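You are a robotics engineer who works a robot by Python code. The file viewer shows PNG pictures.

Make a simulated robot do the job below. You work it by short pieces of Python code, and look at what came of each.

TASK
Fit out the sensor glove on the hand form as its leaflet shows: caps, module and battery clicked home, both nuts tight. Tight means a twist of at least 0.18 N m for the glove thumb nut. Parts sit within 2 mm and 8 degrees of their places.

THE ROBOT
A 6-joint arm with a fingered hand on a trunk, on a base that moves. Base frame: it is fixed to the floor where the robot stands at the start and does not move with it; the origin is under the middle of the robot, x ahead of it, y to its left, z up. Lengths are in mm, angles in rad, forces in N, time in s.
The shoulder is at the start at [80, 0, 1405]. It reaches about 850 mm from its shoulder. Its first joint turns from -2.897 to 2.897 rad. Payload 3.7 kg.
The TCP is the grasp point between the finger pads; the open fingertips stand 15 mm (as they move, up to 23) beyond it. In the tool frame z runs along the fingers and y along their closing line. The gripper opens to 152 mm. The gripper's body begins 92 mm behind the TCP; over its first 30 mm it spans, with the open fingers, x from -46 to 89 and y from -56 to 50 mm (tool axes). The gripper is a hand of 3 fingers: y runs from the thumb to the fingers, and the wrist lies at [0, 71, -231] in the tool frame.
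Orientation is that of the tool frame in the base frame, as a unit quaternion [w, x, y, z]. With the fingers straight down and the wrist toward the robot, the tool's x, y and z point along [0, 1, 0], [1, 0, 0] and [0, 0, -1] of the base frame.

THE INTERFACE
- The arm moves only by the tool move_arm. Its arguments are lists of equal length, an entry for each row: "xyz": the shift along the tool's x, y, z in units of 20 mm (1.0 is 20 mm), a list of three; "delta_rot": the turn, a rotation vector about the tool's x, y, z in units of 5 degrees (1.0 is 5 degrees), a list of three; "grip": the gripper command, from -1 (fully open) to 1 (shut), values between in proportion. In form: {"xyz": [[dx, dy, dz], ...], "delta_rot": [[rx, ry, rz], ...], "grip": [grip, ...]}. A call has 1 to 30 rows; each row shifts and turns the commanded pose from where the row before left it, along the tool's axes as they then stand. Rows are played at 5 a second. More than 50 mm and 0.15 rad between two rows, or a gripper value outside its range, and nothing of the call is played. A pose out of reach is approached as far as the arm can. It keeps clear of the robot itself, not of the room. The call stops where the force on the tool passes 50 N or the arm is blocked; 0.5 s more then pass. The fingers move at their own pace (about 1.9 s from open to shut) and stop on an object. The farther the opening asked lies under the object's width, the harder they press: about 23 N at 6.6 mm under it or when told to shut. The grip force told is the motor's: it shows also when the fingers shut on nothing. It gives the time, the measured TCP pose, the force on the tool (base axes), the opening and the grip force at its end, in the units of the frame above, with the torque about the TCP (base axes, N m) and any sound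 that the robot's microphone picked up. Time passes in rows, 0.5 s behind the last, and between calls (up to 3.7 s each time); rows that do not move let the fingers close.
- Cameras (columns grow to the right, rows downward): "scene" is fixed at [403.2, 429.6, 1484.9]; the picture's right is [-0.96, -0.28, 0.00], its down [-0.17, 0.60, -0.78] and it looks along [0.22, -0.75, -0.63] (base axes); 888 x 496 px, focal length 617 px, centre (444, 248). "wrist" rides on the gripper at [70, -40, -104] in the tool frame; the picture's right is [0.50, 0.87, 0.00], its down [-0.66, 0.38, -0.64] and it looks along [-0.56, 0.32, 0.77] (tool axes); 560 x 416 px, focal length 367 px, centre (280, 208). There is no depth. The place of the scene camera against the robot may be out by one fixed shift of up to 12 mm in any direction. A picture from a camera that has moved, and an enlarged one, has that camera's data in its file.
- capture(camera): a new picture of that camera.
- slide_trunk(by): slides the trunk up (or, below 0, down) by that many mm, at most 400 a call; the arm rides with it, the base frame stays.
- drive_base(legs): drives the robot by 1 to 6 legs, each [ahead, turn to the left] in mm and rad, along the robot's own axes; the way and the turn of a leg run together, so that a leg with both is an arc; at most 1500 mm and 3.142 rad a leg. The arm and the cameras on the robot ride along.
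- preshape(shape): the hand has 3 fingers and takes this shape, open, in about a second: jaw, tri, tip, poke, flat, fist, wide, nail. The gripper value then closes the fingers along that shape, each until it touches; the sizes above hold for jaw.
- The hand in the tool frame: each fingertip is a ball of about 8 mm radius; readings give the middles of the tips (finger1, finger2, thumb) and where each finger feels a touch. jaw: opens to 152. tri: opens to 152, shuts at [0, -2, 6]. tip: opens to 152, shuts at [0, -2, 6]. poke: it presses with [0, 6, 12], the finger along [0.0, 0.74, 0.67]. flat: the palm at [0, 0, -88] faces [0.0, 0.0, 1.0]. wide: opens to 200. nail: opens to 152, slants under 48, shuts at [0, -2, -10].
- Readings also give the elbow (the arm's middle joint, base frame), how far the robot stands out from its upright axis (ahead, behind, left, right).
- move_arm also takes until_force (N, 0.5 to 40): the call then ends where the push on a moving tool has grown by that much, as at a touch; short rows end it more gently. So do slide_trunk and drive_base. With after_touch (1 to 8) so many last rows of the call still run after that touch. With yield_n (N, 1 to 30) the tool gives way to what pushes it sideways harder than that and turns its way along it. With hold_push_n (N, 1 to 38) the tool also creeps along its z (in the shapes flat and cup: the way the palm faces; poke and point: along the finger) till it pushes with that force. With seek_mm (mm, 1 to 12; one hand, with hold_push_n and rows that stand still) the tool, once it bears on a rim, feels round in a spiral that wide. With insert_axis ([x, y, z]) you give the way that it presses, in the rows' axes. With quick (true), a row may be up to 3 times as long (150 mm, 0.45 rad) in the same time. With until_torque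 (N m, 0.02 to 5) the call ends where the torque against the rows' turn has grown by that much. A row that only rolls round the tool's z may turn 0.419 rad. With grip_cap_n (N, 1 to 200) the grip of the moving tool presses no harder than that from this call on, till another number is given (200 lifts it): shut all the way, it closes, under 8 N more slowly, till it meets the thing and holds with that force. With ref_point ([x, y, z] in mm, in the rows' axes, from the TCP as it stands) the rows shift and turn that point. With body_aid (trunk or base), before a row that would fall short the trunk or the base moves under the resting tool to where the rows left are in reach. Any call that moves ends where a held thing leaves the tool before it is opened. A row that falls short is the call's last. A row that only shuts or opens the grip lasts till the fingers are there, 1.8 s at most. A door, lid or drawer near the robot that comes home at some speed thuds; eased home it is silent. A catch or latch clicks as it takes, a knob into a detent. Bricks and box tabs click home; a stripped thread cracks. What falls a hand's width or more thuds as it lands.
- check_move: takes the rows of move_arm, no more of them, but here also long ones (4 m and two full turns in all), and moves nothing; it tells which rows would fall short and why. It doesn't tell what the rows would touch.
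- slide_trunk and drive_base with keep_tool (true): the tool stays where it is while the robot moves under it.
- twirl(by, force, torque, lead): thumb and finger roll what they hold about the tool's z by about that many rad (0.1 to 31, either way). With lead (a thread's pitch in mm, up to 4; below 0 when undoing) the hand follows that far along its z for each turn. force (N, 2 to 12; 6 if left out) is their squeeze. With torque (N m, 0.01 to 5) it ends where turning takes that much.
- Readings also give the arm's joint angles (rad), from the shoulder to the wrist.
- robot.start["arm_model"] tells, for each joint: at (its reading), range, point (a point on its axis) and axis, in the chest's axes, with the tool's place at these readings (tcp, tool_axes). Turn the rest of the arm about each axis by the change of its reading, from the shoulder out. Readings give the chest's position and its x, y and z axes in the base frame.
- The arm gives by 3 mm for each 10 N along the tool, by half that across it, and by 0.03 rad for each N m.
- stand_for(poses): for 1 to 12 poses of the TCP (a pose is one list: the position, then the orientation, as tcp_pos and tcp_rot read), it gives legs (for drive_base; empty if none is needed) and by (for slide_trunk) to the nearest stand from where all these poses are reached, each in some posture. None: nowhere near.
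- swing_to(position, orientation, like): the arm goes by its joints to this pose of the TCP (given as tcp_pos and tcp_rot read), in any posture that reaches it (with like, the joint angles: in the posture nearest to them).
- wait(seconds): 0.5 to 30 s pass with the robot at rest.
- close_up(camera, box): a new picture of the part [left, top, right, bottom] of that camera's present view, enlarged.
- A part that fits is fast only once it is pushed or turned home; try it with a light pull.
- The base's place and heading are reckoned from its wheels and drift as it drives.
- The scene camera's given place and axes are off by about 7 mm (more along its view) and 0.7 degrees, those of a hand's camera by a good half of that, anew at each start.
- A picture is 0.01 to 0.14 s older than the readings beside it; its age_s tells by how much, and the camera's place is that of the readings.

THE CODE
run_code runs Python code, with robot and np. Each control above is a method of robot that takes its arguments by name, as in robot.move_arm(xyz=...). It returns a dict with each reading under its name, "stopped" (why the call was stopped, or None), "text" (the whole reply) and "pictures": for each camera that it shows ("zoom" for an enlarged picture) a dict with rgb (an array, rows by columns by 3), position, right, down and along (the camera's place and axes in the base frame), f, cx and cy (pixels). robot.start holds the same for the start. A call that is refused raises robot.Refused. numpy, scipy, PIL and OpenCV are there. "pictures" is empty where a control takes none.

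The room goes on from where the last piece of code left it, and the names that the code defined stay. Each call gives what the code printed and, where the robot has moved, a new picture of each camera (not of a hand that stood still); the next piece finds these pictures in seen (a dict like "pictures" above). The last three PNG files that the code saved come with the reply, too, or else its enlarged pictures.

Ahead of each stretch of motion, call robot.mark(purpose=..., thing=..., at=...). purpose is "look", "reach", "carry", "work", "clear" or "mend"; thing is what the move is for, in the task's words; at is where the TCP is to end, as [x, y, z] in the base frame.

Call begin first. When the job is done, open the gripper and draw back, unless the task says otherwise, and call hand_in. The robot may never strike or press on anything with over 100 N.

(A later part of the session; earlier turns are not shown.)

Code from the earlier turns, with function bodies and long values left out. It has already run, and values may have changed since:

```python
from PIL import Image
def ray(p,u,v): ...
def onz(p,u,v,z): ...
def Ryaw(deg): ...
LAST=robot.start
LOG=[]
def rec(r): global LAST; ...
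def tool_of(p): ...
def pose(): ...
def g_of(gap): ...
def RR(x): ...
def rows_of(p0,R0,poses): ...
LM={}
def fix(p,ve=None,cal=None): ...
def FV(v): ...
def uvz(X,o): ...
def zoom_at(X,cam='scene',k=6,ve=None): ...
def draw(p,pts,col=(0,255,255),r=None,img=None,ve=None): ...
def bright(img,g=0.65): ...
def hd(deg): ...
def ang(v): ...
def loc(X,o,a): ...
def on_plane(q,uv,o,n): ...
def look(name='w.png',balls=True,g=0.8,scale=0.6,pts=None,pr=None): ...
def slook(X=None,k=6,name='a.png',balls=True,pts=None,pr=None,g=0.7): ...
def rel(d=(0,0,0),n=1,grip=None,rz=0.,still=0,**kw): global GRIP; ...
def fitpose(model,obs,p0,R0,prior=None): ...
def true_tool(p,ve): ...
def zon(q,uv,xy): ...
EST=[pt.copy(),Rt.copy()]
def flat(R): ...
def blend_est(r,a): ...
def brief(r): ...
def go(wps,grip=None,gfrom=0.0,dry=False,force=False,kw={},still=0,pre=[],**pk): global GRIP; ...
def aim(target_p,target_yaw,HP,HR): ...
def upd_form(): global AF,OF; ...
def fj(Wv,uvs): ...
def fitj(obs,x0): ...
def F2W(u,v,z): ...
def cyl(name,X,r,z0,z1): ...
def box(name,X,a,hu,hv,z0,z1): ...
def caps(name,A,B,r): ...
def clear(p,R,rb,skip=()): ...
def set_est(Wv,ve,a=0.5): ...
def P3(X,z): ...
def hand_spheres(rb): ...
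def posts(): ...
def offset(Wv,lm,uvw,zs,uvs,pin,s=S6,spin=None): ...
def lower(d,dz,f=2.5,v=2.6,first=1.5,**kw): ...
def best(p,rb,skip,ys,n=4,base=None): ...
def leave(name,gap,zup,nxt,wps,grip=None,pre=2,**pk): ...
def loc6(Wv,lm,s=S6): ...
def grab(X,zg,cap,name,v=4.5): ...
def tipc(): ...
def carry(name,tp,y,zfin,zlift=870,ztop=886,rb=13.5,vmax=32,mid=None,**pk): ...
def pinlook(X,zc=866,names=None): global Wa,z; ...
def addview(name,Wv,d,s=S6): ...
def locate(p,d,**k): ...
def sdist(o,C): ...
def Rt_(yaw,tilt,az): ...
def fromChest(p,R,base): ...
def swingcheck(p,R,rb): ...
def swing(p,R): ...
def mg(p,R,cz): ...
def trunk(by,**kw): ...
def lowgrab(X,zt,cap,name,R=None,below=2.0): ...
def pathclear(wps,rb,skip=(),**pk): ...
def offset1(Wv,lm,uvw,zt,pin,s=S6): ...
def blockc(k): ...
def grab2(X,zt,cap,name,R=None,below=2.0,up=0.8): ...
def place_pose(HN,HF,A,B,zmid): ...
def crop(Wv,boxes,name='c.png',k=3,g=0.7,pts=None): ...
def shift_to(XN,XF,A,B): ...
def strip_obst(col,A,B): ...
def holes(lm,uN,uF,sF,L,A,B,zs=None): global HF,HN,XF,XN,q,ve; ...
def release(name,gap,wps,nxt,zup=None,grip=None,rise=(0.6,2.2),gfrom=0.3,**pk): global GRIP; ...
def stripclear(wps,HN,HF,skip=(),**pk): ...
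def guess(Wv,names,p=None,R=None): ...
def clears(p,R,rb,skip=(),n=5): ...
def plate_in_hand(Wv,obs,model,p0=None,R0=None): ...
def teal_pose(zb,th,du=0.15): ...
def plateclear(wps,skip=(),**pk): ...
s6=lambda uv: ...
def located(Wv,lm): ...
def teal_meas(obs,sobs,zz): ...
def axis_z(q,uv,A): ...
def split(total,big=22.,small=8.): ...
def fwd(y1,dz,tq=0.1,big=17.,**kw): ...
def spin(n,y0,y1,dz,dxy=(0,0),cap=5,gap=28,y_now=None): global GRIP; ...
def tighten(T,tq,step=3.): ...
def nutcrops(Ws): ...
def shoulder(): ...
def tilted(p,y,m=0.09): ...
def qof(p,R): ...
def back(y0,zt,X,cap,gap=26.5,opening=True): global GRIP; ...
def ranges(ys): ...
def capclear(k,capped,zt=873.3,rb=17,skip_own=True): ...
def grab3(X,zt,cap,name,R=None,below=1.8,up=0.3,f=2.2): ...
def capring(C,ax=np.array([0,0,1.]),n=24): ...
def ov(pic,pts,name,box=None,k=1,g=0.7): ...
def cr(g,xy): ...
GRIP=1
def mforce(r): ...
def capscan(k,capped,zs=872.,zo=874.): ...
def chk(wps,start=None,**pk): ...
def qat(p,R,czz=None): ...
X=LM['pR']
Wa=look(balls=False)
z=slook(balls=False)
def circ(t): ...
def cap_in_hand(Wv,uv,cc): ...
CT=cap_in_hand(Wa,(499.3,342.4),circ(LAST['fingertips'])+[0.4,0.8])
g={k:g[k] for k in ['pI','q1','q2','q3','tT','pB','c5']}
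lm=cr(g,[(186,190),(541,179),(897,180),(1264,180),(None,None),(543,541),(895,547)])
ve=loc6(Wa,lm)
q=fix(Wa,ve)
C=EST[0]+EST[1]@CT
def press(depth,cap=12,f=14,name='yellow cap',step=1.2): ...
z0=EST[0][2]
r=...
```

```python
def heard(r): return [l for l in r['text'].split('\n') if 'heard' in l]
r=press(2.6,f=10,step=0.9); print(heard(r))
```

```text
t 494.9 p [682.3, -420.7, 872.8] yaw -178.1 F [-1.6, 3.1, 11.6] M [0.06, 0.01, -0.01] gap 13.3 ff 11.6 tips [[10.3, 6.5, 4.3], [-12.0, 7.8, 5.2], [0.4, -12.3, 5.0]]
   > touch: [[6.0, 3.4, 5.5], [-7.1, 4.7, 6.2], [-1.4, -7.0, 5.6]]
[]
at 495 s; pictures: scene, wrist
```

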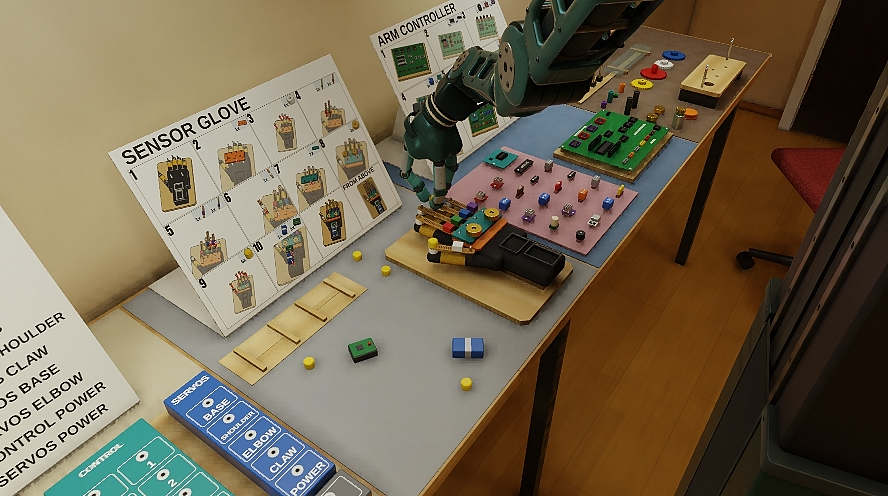

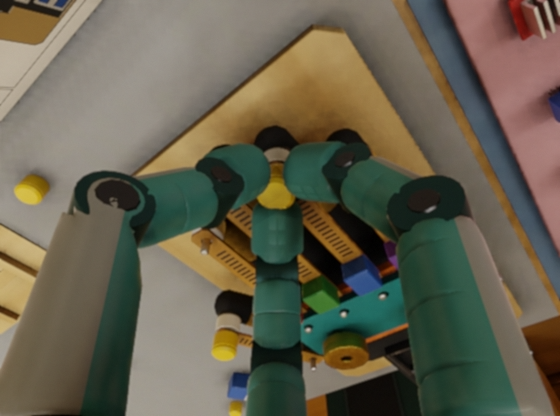

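```python
r=press(4.0,f=9,step=1.0); print(heard(r))
```

```text
t 495.9 p [683.0, -420.7, 871.8] yaw -178.1 F [-1.9, 4.2, 18.0] M [0.1, 0.1, -0.02] gap 13.8 ff 12.4 tips [[10.3, 6.5, 4.3], [-11.9, 7.1, 3.9], [0.4, -12.3, 5.0]]
   > touch: [[4.8, 4.8, 3.5], [-7.4, 5.2, 6.6], [-1.0, -7.3, 3.5]]
[]
at 496 s; pictures: scene, wrist
```

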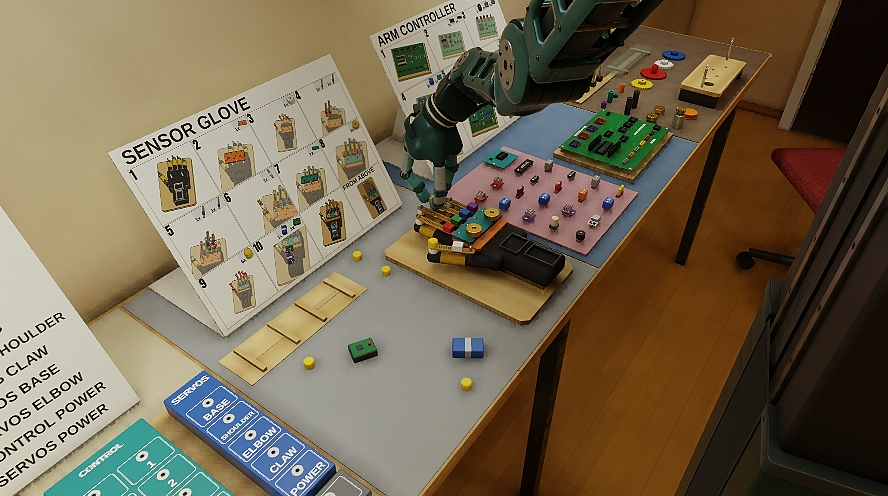

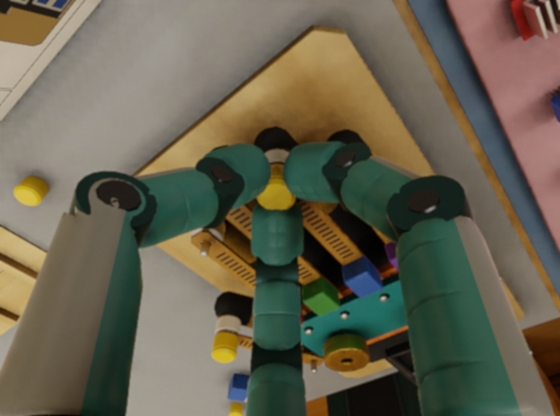

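```python
pinlook(X,866); g=guess(Wa,['pI','q1','q2','q3','pB','c5'],p=P3(EST[0],872.3)); crop(Wa,list(g.values())+[(497,352),(497,290)])
```

```text
at 496 s; pictures: w.png, a.png, c.png
```

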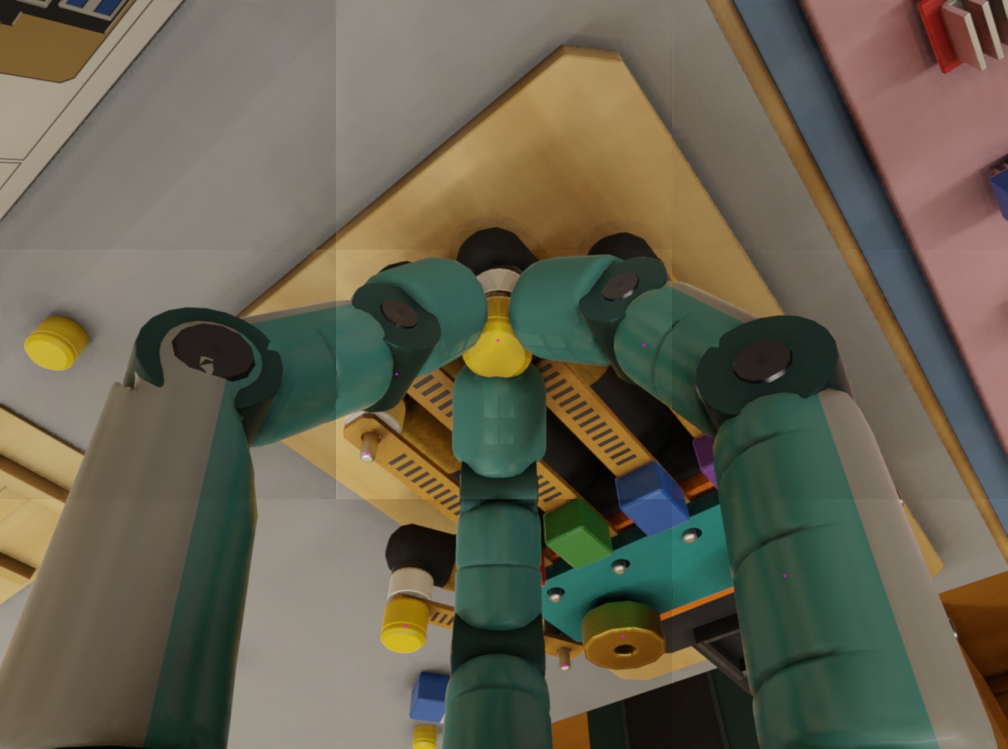

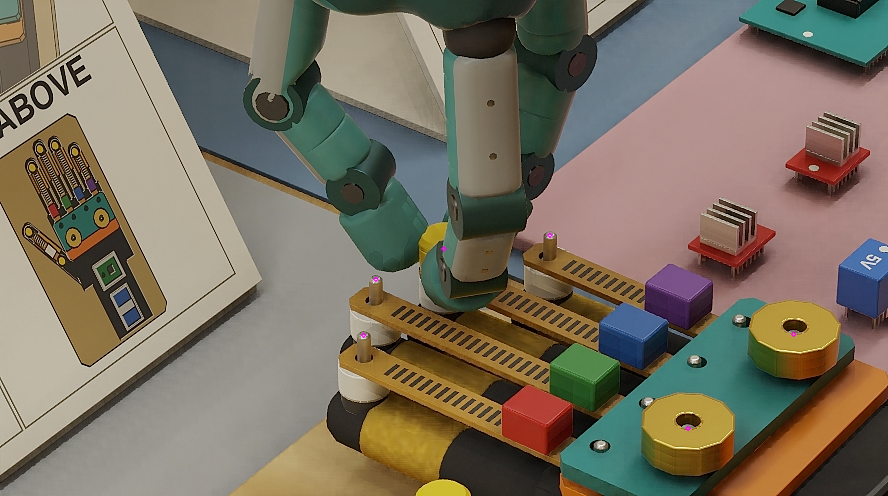

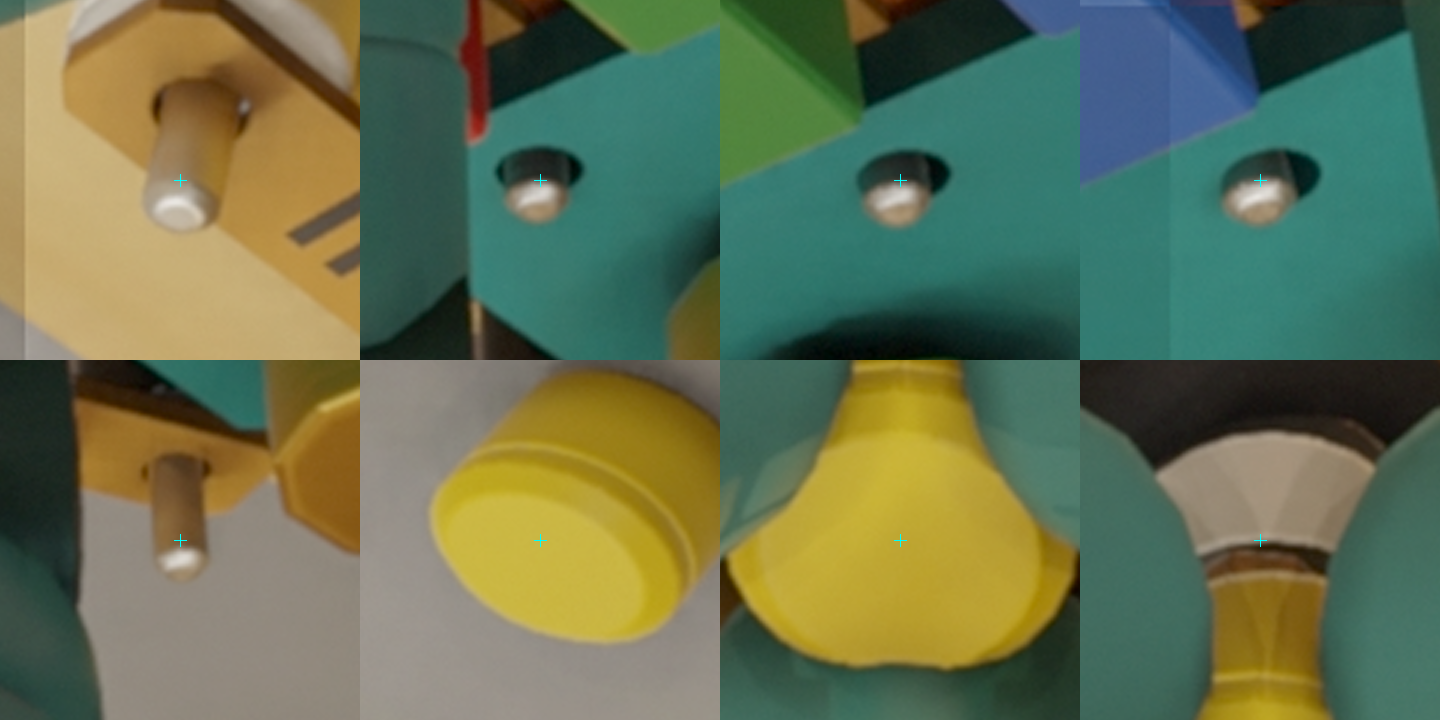

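```python
cmdz=EST[0][2]
lm=cr(g,[(180,211),(536,204),(897,208),(1259,206),(180,564),(545,565)]); ve=loc6(Wa,lm); q=fix(Wa,ve)
print('cmd',cmdz,'top z',axis_z(q,s6((497,354.5)),X))
print(LOG[-1]['text'])
```

```text
locate worst px 0.8
tool [ 684.54 -421.12  871.74] yaw -178.06 [ 0.04 -0.2 ] | est was [-0.52  1.22 -9.13] -178.02 [-0.16 -0.1 ]
cmd 862.6065591604687 top z (np.float64(868.6704607569018), np.float64(0.10861976042891537))
time: 495.9
tcp_pos: [683.0, -420.7, 871.8]
tcp_rot: [0.001, 0.719, -0.695, 0.003]
force: [-1.9, 4.2, 18.0]
moment: [0.1, 0.1, -0.02]
finger_gap: 13.8
finger_force: 12.4
shape: tip
fingertips: [[10.3, 6.5, 4.3], [-11.9, 7.1, 3.9], [0.4, -12.3, 5.0]]
touch: [[4.8, 4.8, 3.5], [-7.4, 5.2, 6.6], [-1.0, -7.3, 3.5]]
joint angles: [0.922, 0.616, 0.0, 0.628, 0.735, -0.998, 1.738]
elbow: [493.2, -221.3, 1217.0]
joints allow a turn about the tool's z of: [0.873, -0.175]
trunk travel left (down, up): [-837.0, 3.0]
robot x, y, heading: [295.2, -16.8, -0.113]
stands out: [499.0, 268.0, 304.0, 445.0]
chest position: [296.2, -15.1, 1474.9]
chest axes: [[0.9934, -0.1149, 0.0021], [0.1149, 0.9934, -0.0021], [-0.0019, 0.0024, 1.0]]
at 496 s; pictures: none, as the robot has not moved
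```

```python
zf=fix(z)
outs=[]
for zt in (868.7,870.3):
    Cc=onz(q,*s6((497,354.5)),zt); print(Cc-P3(X,zt))
    outs.append(ov(zf,list(capring(Cc))+[LM['pM'],LM['pL']],None,box=(360,200,560,320),k=5))
Image.fromarray(np.vstack(outs)).save('d.png')
```

```text
[0.1  0.04 0.  ]
[ 0.75 -1.03  0.  ]
at 496 s; pictures: d.png
```

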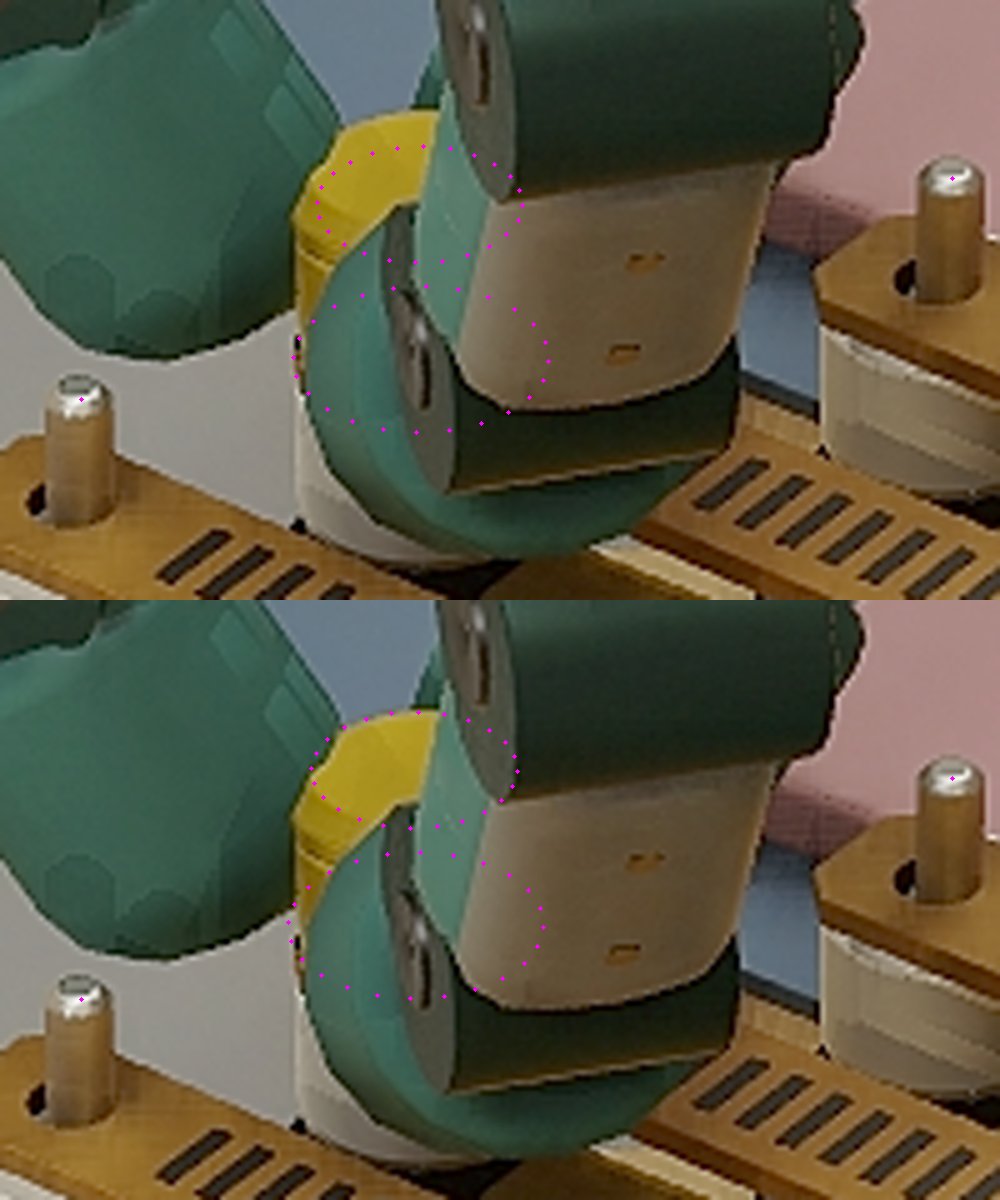

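```python
EST[0][2]=cmdz
d=np.array([-0.65,1.45,0])@EST[1]
r=rel((d[0],d[1],0),n=2,still=2); print(heard(r))
```

```text
t 496.7 p [682.9, -420.7, 871.5] yaw -178.2 F [-1.5, 3.7, 21.3] M [0.13, 0.08, -0.02] gap 14.0 ff 12.0 tips [[10.3, 6.5, 4.3], [-11.7, 6.5, 3.0], [0.4, -12.3, 5.0]]
   > mean force: [-1.5, 3.99, 20.84]
   > touch: [[5.5, 4.2, 4.3], [-7.3, 5.6, 6.3], [-0.7, -6.7, 5.7]]
[]
at 497 s; pictures: scene, wrist
```

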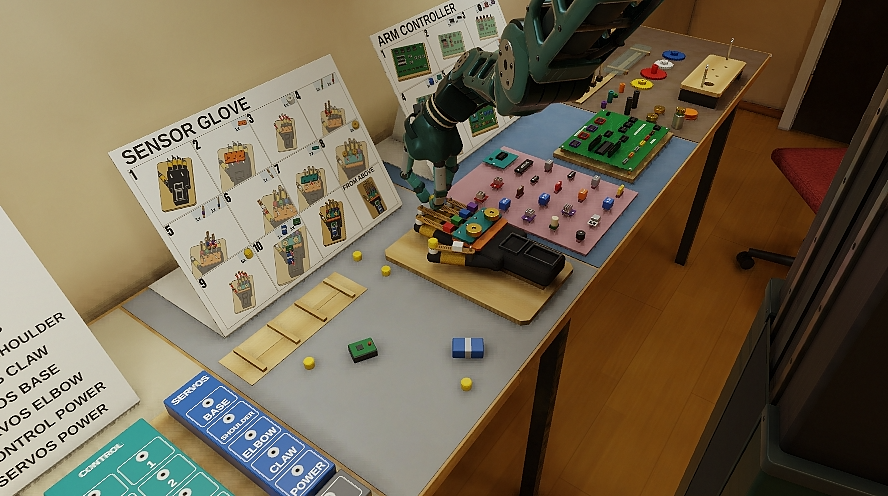

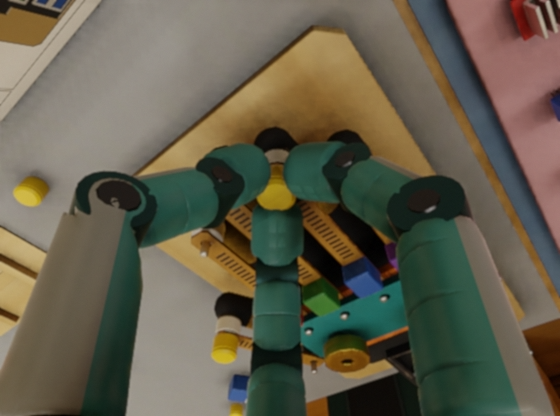

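```python
r=rel((0,0,-12.2),n=4,still=2); print(heard(r))
EST[0]=np.array([683.4,-418.6,cmdz+12.2])
pinlook(X,866); g=guess(Wa,['pI','q1','q2','q3','pB','c5']); crop(Wa,list(g.values())+[(497,348),(497,290)])
```

```text
t 498.1 p [683.7, -420.8, 875.0] yaw -178.1 F [1.1, 0.0, 1.0] M [-0.04, -0.01, -0.02] gap 12.7 ff 12.0 tips [[10.3, 6.5, 4.3], [-11.7, 7.1, 4.6], [0.2, -12.5, 5.0]]
   > mean force: [0.93, -0.53, 0.46]
   > touch: [[5.0, 3.5, 5.2], [-6.6, 3.8, 4.1], [-0.9, -8.0, 5.5]]
[]
at 498 s; pictures: scene, wrist, w.png, a.png, c.png
```

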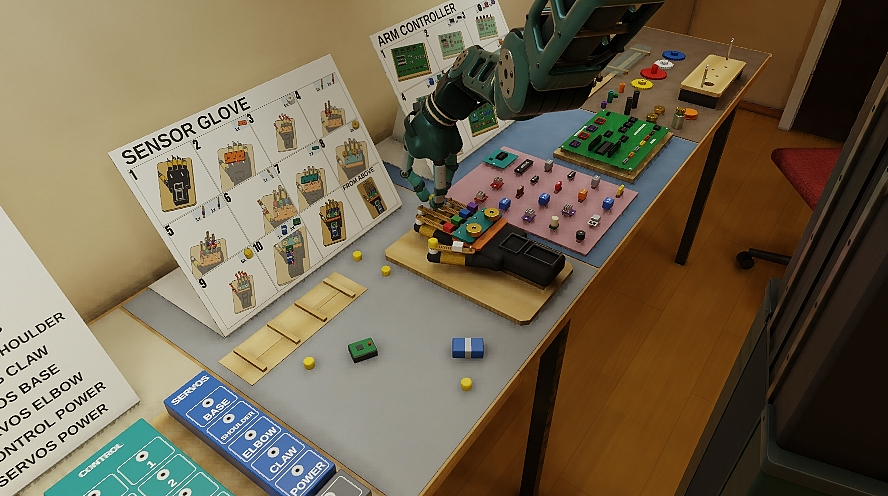

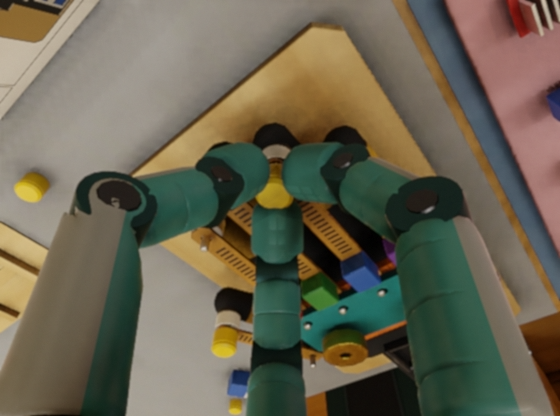

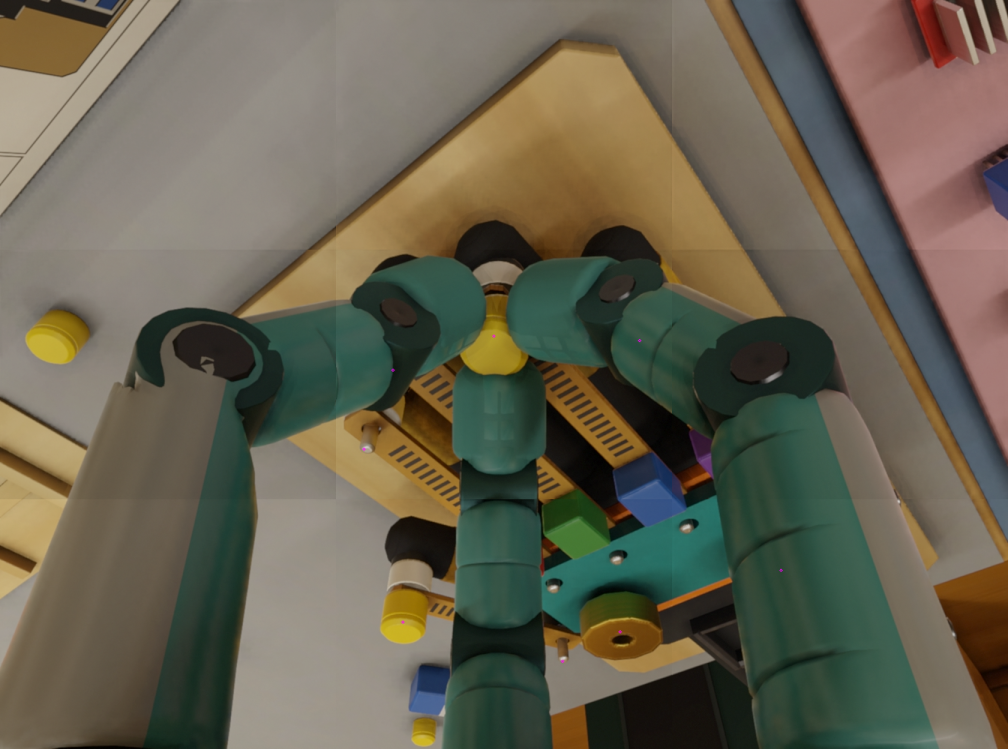

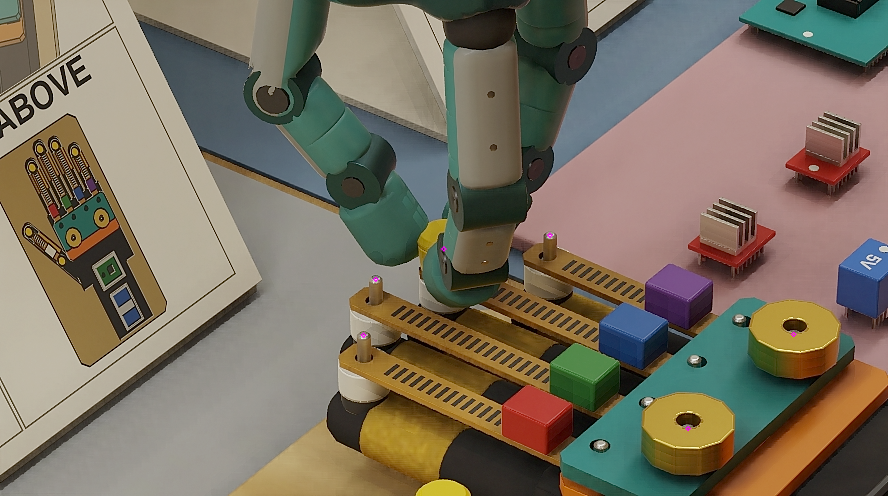

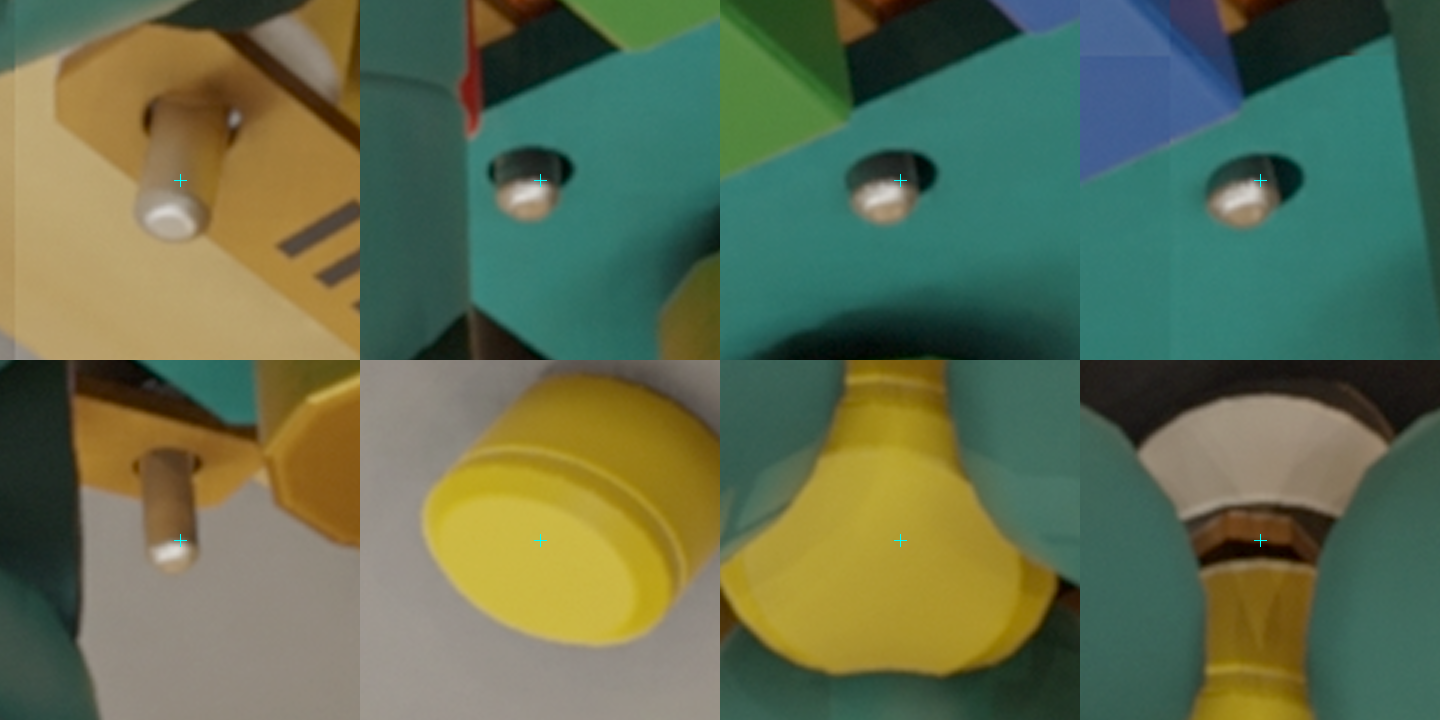

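```python
lm=cr(g,[(172,218),(528,203),(884,206),(1242,208),(172,557),(536,566)]); ve=loc6(Wa,lm)
def over_cap(X,gap=22,zh=889.,inward=0.5,name='yellow cap'):
    """let go, rise, shut the tips over the cap"""
    global GRIP
    robot.mark(purpose='reach',thing=name,at=[float(X[0]),float(X[1]),zh])
    sh=shoulder(); u=P3(sh-X,0); u/=np.linalg.norm(u)
    T=P3(X,zh)+inward*u; R=flat(EST[1]); p0=EST[0].copy()
    poses=[(p0,EST[1])]+[(p0+(T-p0)*[s,s,t],R) for s,t in ((0.1,0.3),(0.6,0.75),(1,1))]+[(T,R)]
    xyz,rot=rows_of(EST[0],EST[1],poses); go_=g_of(gap)
    r=rec(robot.move_arm(xyz=xyz,delta_rot=rot,grip=[go_]*4+[1],grip_cap_n=20)); GRIP=1; EST[0],EST[1]=T,R
    return r
def top_press(X,f=20,depth=21.,name='yellow cap'):
    robot.mark(purpose='work',thing=name,at=[float(X[0]),float(X[1]),884.5])
    n=int((depth-2.5)/1.8); xyz=[[0,0,2.5/20]]+[[0,0,1.8/20]]*n
    r=rec(robot.move_arm(xyz=xyz,delta_rot=[[0,0,0]]*len(xyz),grip=[1]*len(xyz),until_force=f))
    if r['stopped']: EST[0]=P3(EST[0],(r['tcp_pos'][2]+pose()[0][2])/2)
    else: EST[0]=EST[0]-[0,0,2.5+1.8*n]
    print(heard(r)); return r
print(shoulder())
r=over_cap(X)
pinlook(X,868); g=guess(Wa,['pI','q1','q2','q3','pB','c5']); crop(Wa,list(g.values())+[(497,280)])
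```

```text
locate worst px 1.1
tool [ 684.06 -420.78  874.32] yaw -177.99 [-0.19 -0.1 ] | est was [-0.66  2.18  0.49] -178.04 [-0.06 -0.15]
[ 378.31  -27.82 1476.6 ]
t 501.4 p [679.9, -417.7, 889.7] yaw -178.1 F [0.3, -0.9, 0.2] M [0.0, -0.03, 0.03] gap 0.2 ff 19.9 tips [[6.7, 3.6, 5.7], [-6.3, 3.6, 5.8], [0.4, -7.4, 5.7]]
at 501 s; pictures: scene, wrist, w.png, a.png, c.png
```

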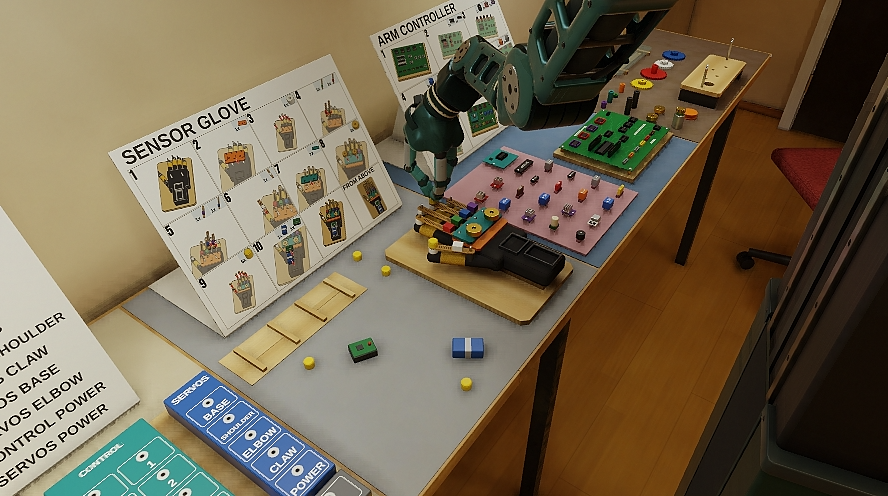

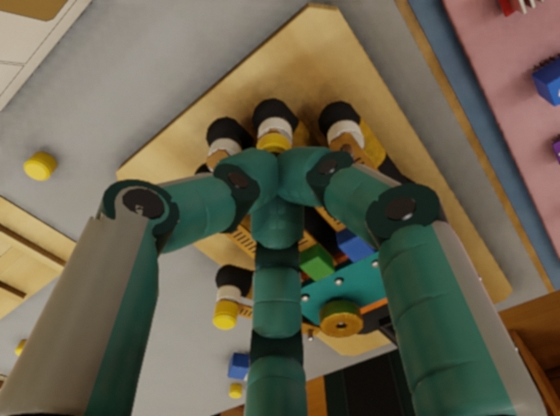

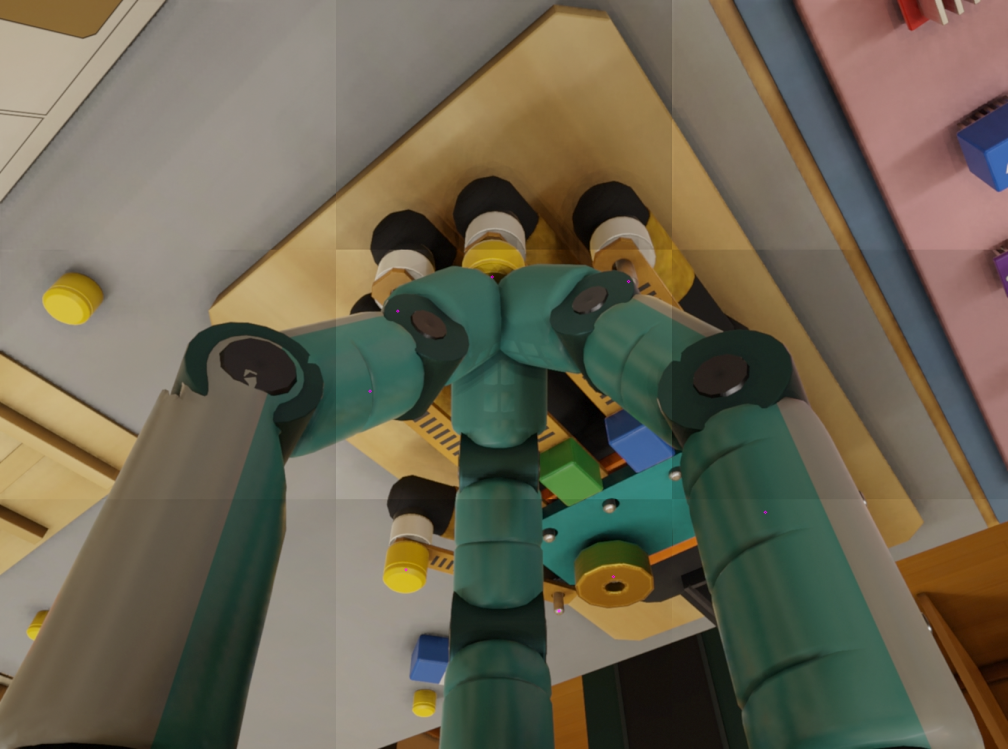

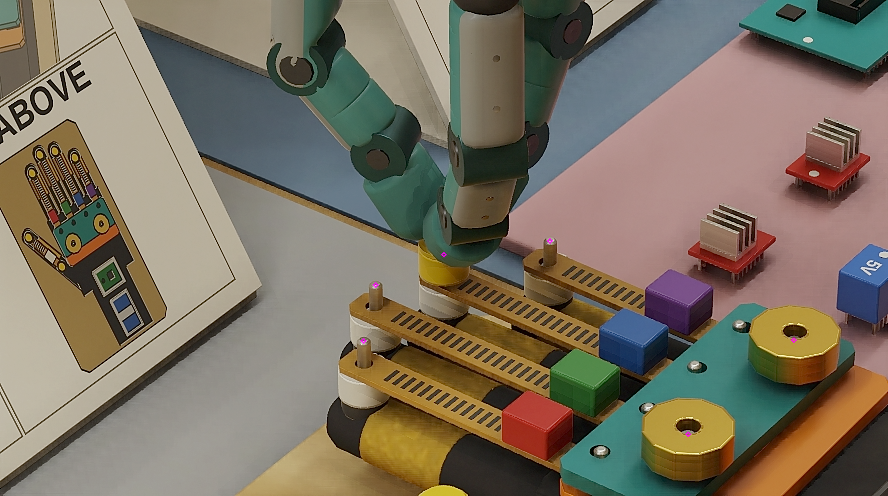

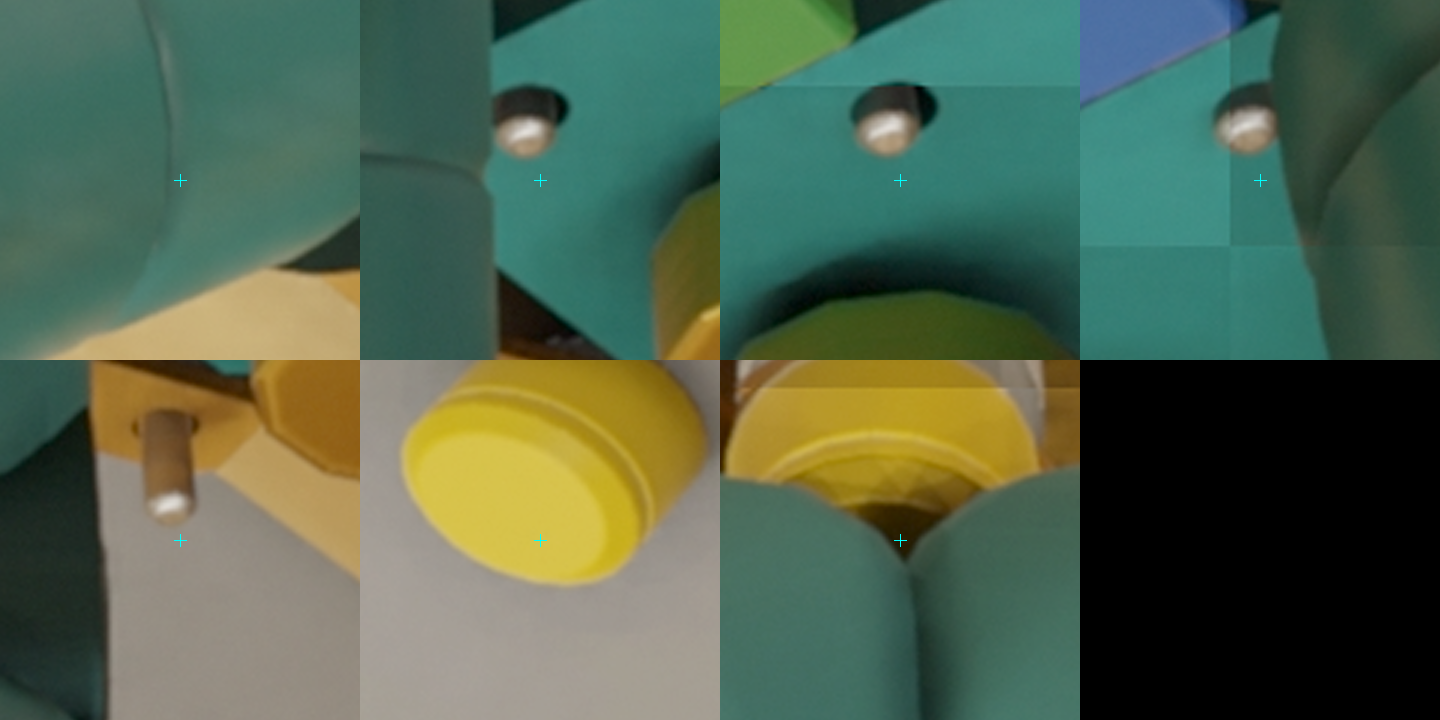

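```python
lm=cr(g,[(None,None),(526,137),(887,135),(1247,132),(170,507),(511,508)]); ve=loc6(Wa,lm)
def top_press(X,f=20,depth=22.,name='yellow cap',inward=0.5,gain=0.85):
    robot.mark(purpose='work',thing=name,at=[float(X[0]),float(X[1]),884.5])
    u=P3(shoulder()-X,0); u/=np.linalg.norm(u)
    dw=P3(X+inward*u-EST[0],0)*gain; d=dw@EST[1]; print('shift',dw)
    h=max(0.5,EST[0][2]-887.3)
    n=int((depth-2.5)/1.8); xyz=[[d[0]/20,d[1]/20,h/20]]+[[0,0,1.8/20]]*n
    r=rec(robot.move_arm(xyz=xyz,delta_rot=[[0,0,0]]*len(xyz),grip=[1]*len(xyz),until_force=f))
    EST[0]=EST[0]+dw
    if r['stopped']: EST[0]=P3(EST[0],(r['tcp_pos'][2]+pose()[0][2])/2)
    else: EST[0]=EST[0]-[0,0,h+1.8*n]
    print(heard(r)); return r
r=top_press(X)
pinlook(X,866)
```

```text
locate worst px 0.4
tool [ 680.38 -417.19  890.17] yaw -178.20 [-0.16 -0.1 ] | est was [ 2.39 -1.58 -1.17] -178.01 [0. 0.]
shift [ 2.03 -1.34  0.  ]
t 503.4 p [682.6, -420.0, 886.9] yaw -178.1 F [-0.4, 1.3, 4.4] M [0.03, 0.03, 0.02] gap 0.2 ff 5.1 tips [[5.9, 4.2, 6.3], [-7.2, 4.3, 6.3], [0.4, -7.4, 5.7]]
   > heard: snap
   > stopped in row 8: the force on the tool changed by as much as was asked; the commanded pose now lies on the row's line, as far along as the tool got
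['heard: snap']
at 503 s; pictures: scene, wrist, w.png, a.png
```

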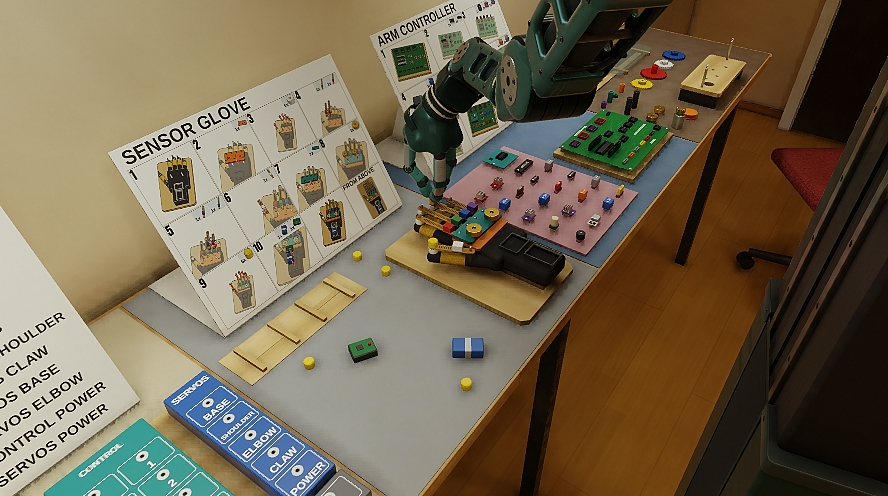

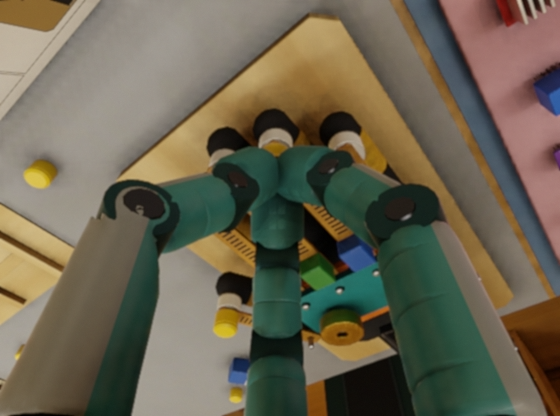

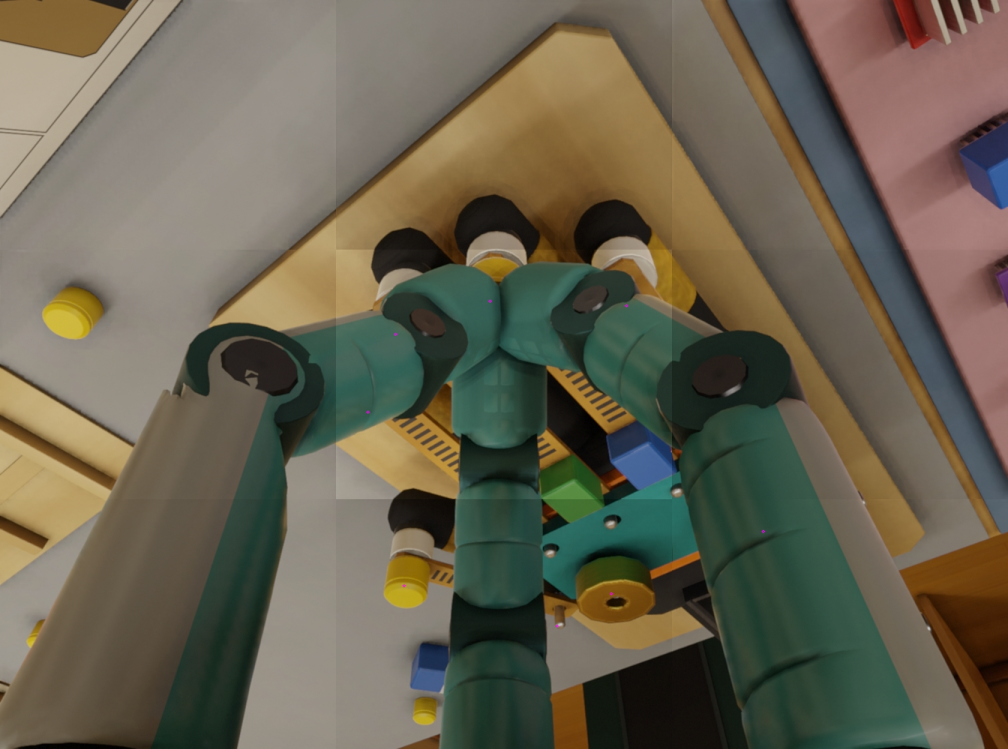

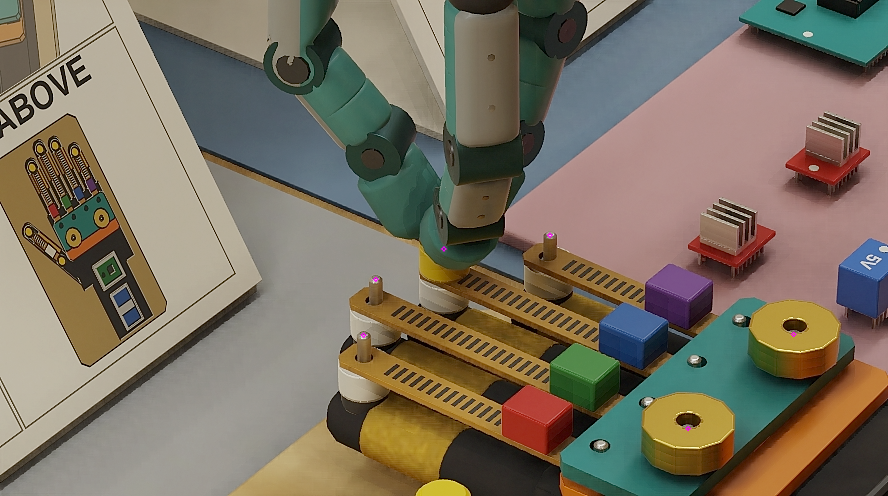

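```python
cyl('cappR',LM['pR'],7.6,857.7,870.3); LM['tR']=P3(LM['pR'],870.3); LM['tT']=P3(LM['pT'],870.3)
EST[0]=np.array([683.3,-419.6,886.5])
X=LM['c4']; y_=258
wps=[(P3(EST[0]+[-3,8,0],903),182),(P3([625,-270,0],903),205),(P3(X+[4,-12,0],850),252),(P3(X,828),y_)]
print(pathclear(wps,20,skip=('c4','cappR')), chk(wps)[:100])
def safe(wps,**pk):
    t=chk(wps,**pk); 
    if not t.startswith('every row'): print(t[:300])
    return t.startswith('every row')
if safe(wps):
    robot.mark(purpose='reach',thing='yellow cap',at=[float(X[0]),float(X[1]),815.5])
    r=go(wps,grip=g_of(23),gfrom=0.15,vmax=40)
    Wa=look(balls=False); z=slook(balls=False,X=P3(X,815)); g=guess(Wa,['c4','c2','bc4','bc1','md3','bd1']); print(g)
```

```text
(15.8, 'pL', 1) every row is in reach
fingertips at the last pose, as now bent (base frame): [[539.0, -96.0, 819.0],
rows 13 min margin 0.20 at 10 max jump 0.19 q_end [ 0.65 -0.27  0.    1.66  0.59 -1.77  1.03]
t 506.5 p [534.8, -90.1, 824.0] yaw -101.9 F [-0.2, -0.9, -0.5] M [-0.01, 0.02, -0.02] gap 22.6 ff 0.1 tips [[17.0, 9.5, 5.5], [-16.7, 9.1, 7.0], [-0.5, -19.6, 5.4]]
   read-est [ 0.71  1.64 -4.19] [-0.3  -0.09  0.03]
{'c4': (499, 314), 'c2': (3795, -13716), 'bc4': (-12, 3227), 'bc1': (2599, -1041), 'md3': (1380, -1537), 'bd1': (859, 545)}
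at 506 s; pictures: scene, wrist, w.png, a.png
```

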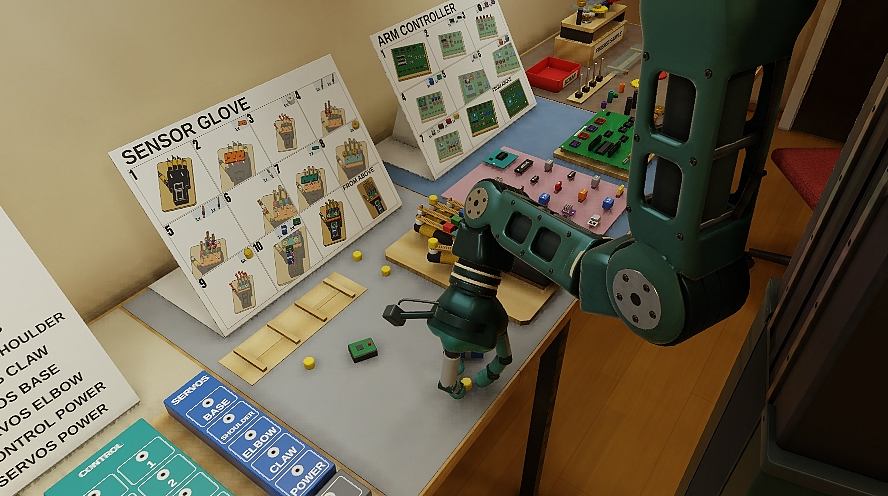

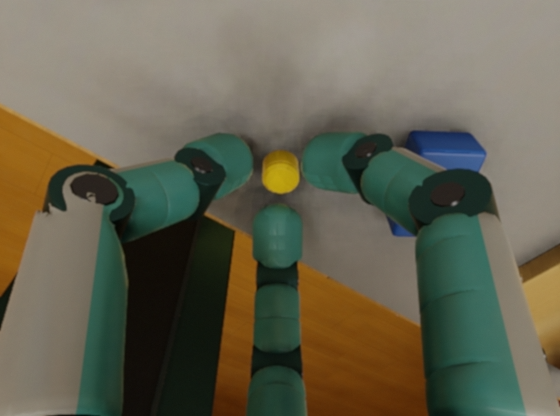

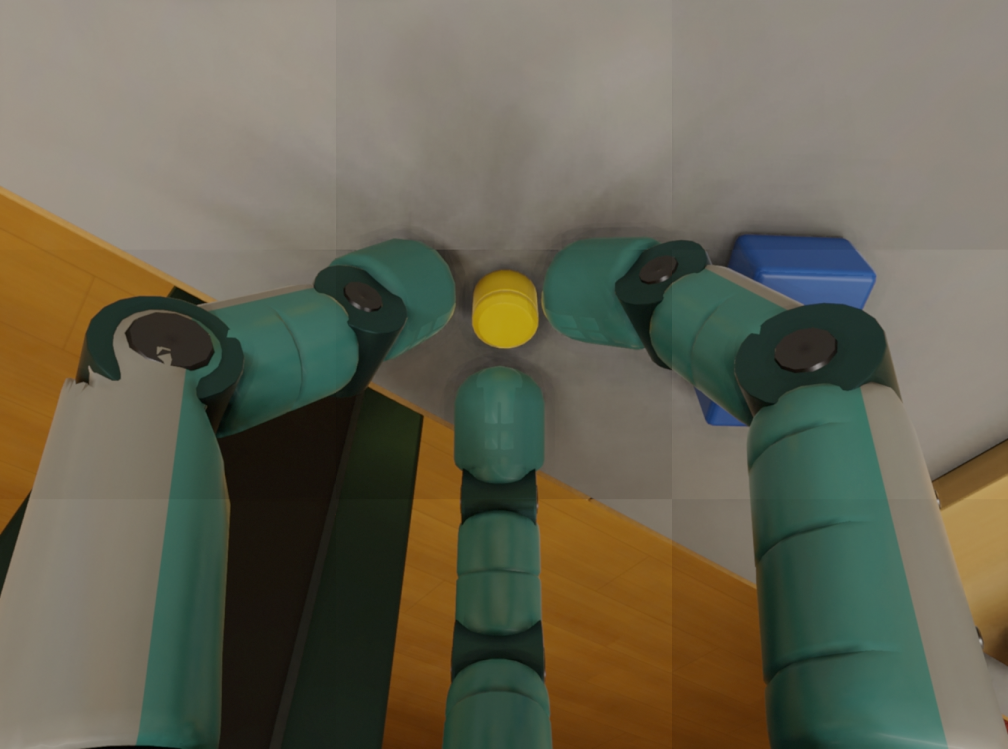

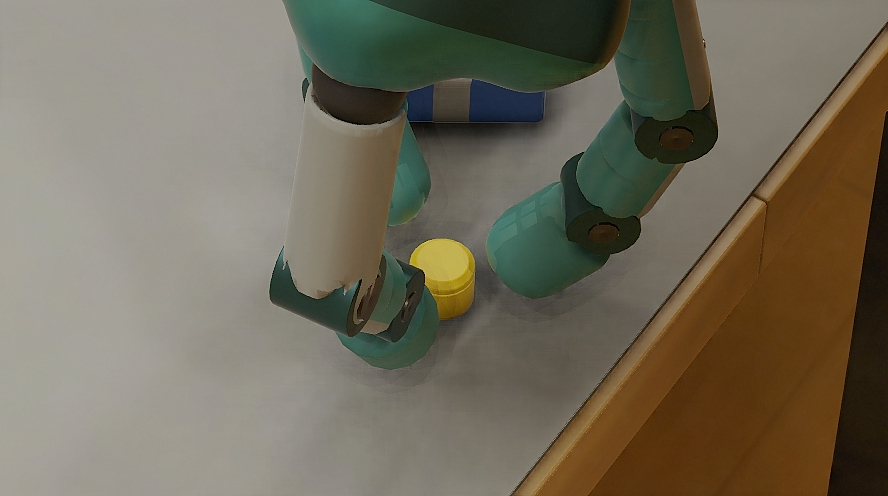

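```python
g={'c4':(505,323)}; crop(Wa,list(g.values()))
ps=[pose()[0] for _ in range(1)]; print(ps,LAST['tcp_pos'])
def in_tool(Wv,uv,zt):
    q=fix(Wv); t,Rm=tool_of(Wv); o=(q['position']-t)@Rm; d=ray(q,*s6(uv))@Rm; return o+d*(zt-o[2])/d[2]
for zt in (12.5,13.5,14.5): print(in_tool(Wa,(505.5,324.5),zt))
```

```text
[array([535.27, -89.11, 823.63])] [534.8, -90.1, 824.0]
[-0.18  2.32 12.5 ]
[-0.79  2.69 13.5 ]
[-1.41  3.05 14.5 ]
at 506 s; pictures: c.png
```

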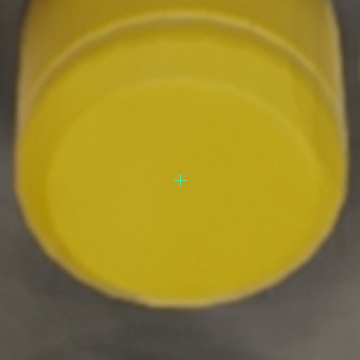

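```python
EST[1]=Ryaw(y_); EST[0]=LM['c4']-EST[1]@[-0.5,2.6,13.0]
Xg=LM['c4']-EST[1]@[0.1,1.2,0]
ok=grab3(Xg,815.2,6,'yellow cap',R=Ryaw(y_),below=2.2); print(ok)
Wa=look(balls=False); crop(Wa,[(503,345)])
```

```text
t 508.3 p [531.8, -91.8, 816.5] yaw -102.1 F [-0.5, -0.6, -1.2] M [0.04, -0.01, 0.0] gap 23.4 ff 0.0 tips [[17.0, 9.5, 5.5], [-16.8, 10.0, 6.2], [-0.5, -19.6, 5.4]]
   > stopped in row 7: the force on the tool changed by as much as was asked; the commanded pose now lies on the row's line, as far along as the tool got
z 816.5634421898642 stopped in row 7: the force on the tool changed by as much as was asked; the commanded pose now lies on the row's line, as far along as the tool got
t 509.5 p [531.8, -91.6, 816.0] yaw -102.1 F [0.3, 0.3, -0.3] M [0.01, 0.03, 0.02] gap 14.0 ff 6.1 tips [[12.1, 6.7, 5.8], [-10.8, 5.4, 5.7], [0.1, -14.1, 4.7]]
   > mean force: [-0.51, 0.01, 0.57]
   > touch: [[7.6, 3.2, 5.9], [-5.0, 3.6, 5.8], [0.8, -8.7, 5.7]]
True
at 510 s; pictures: scene, wrist, w.png, c.png
```

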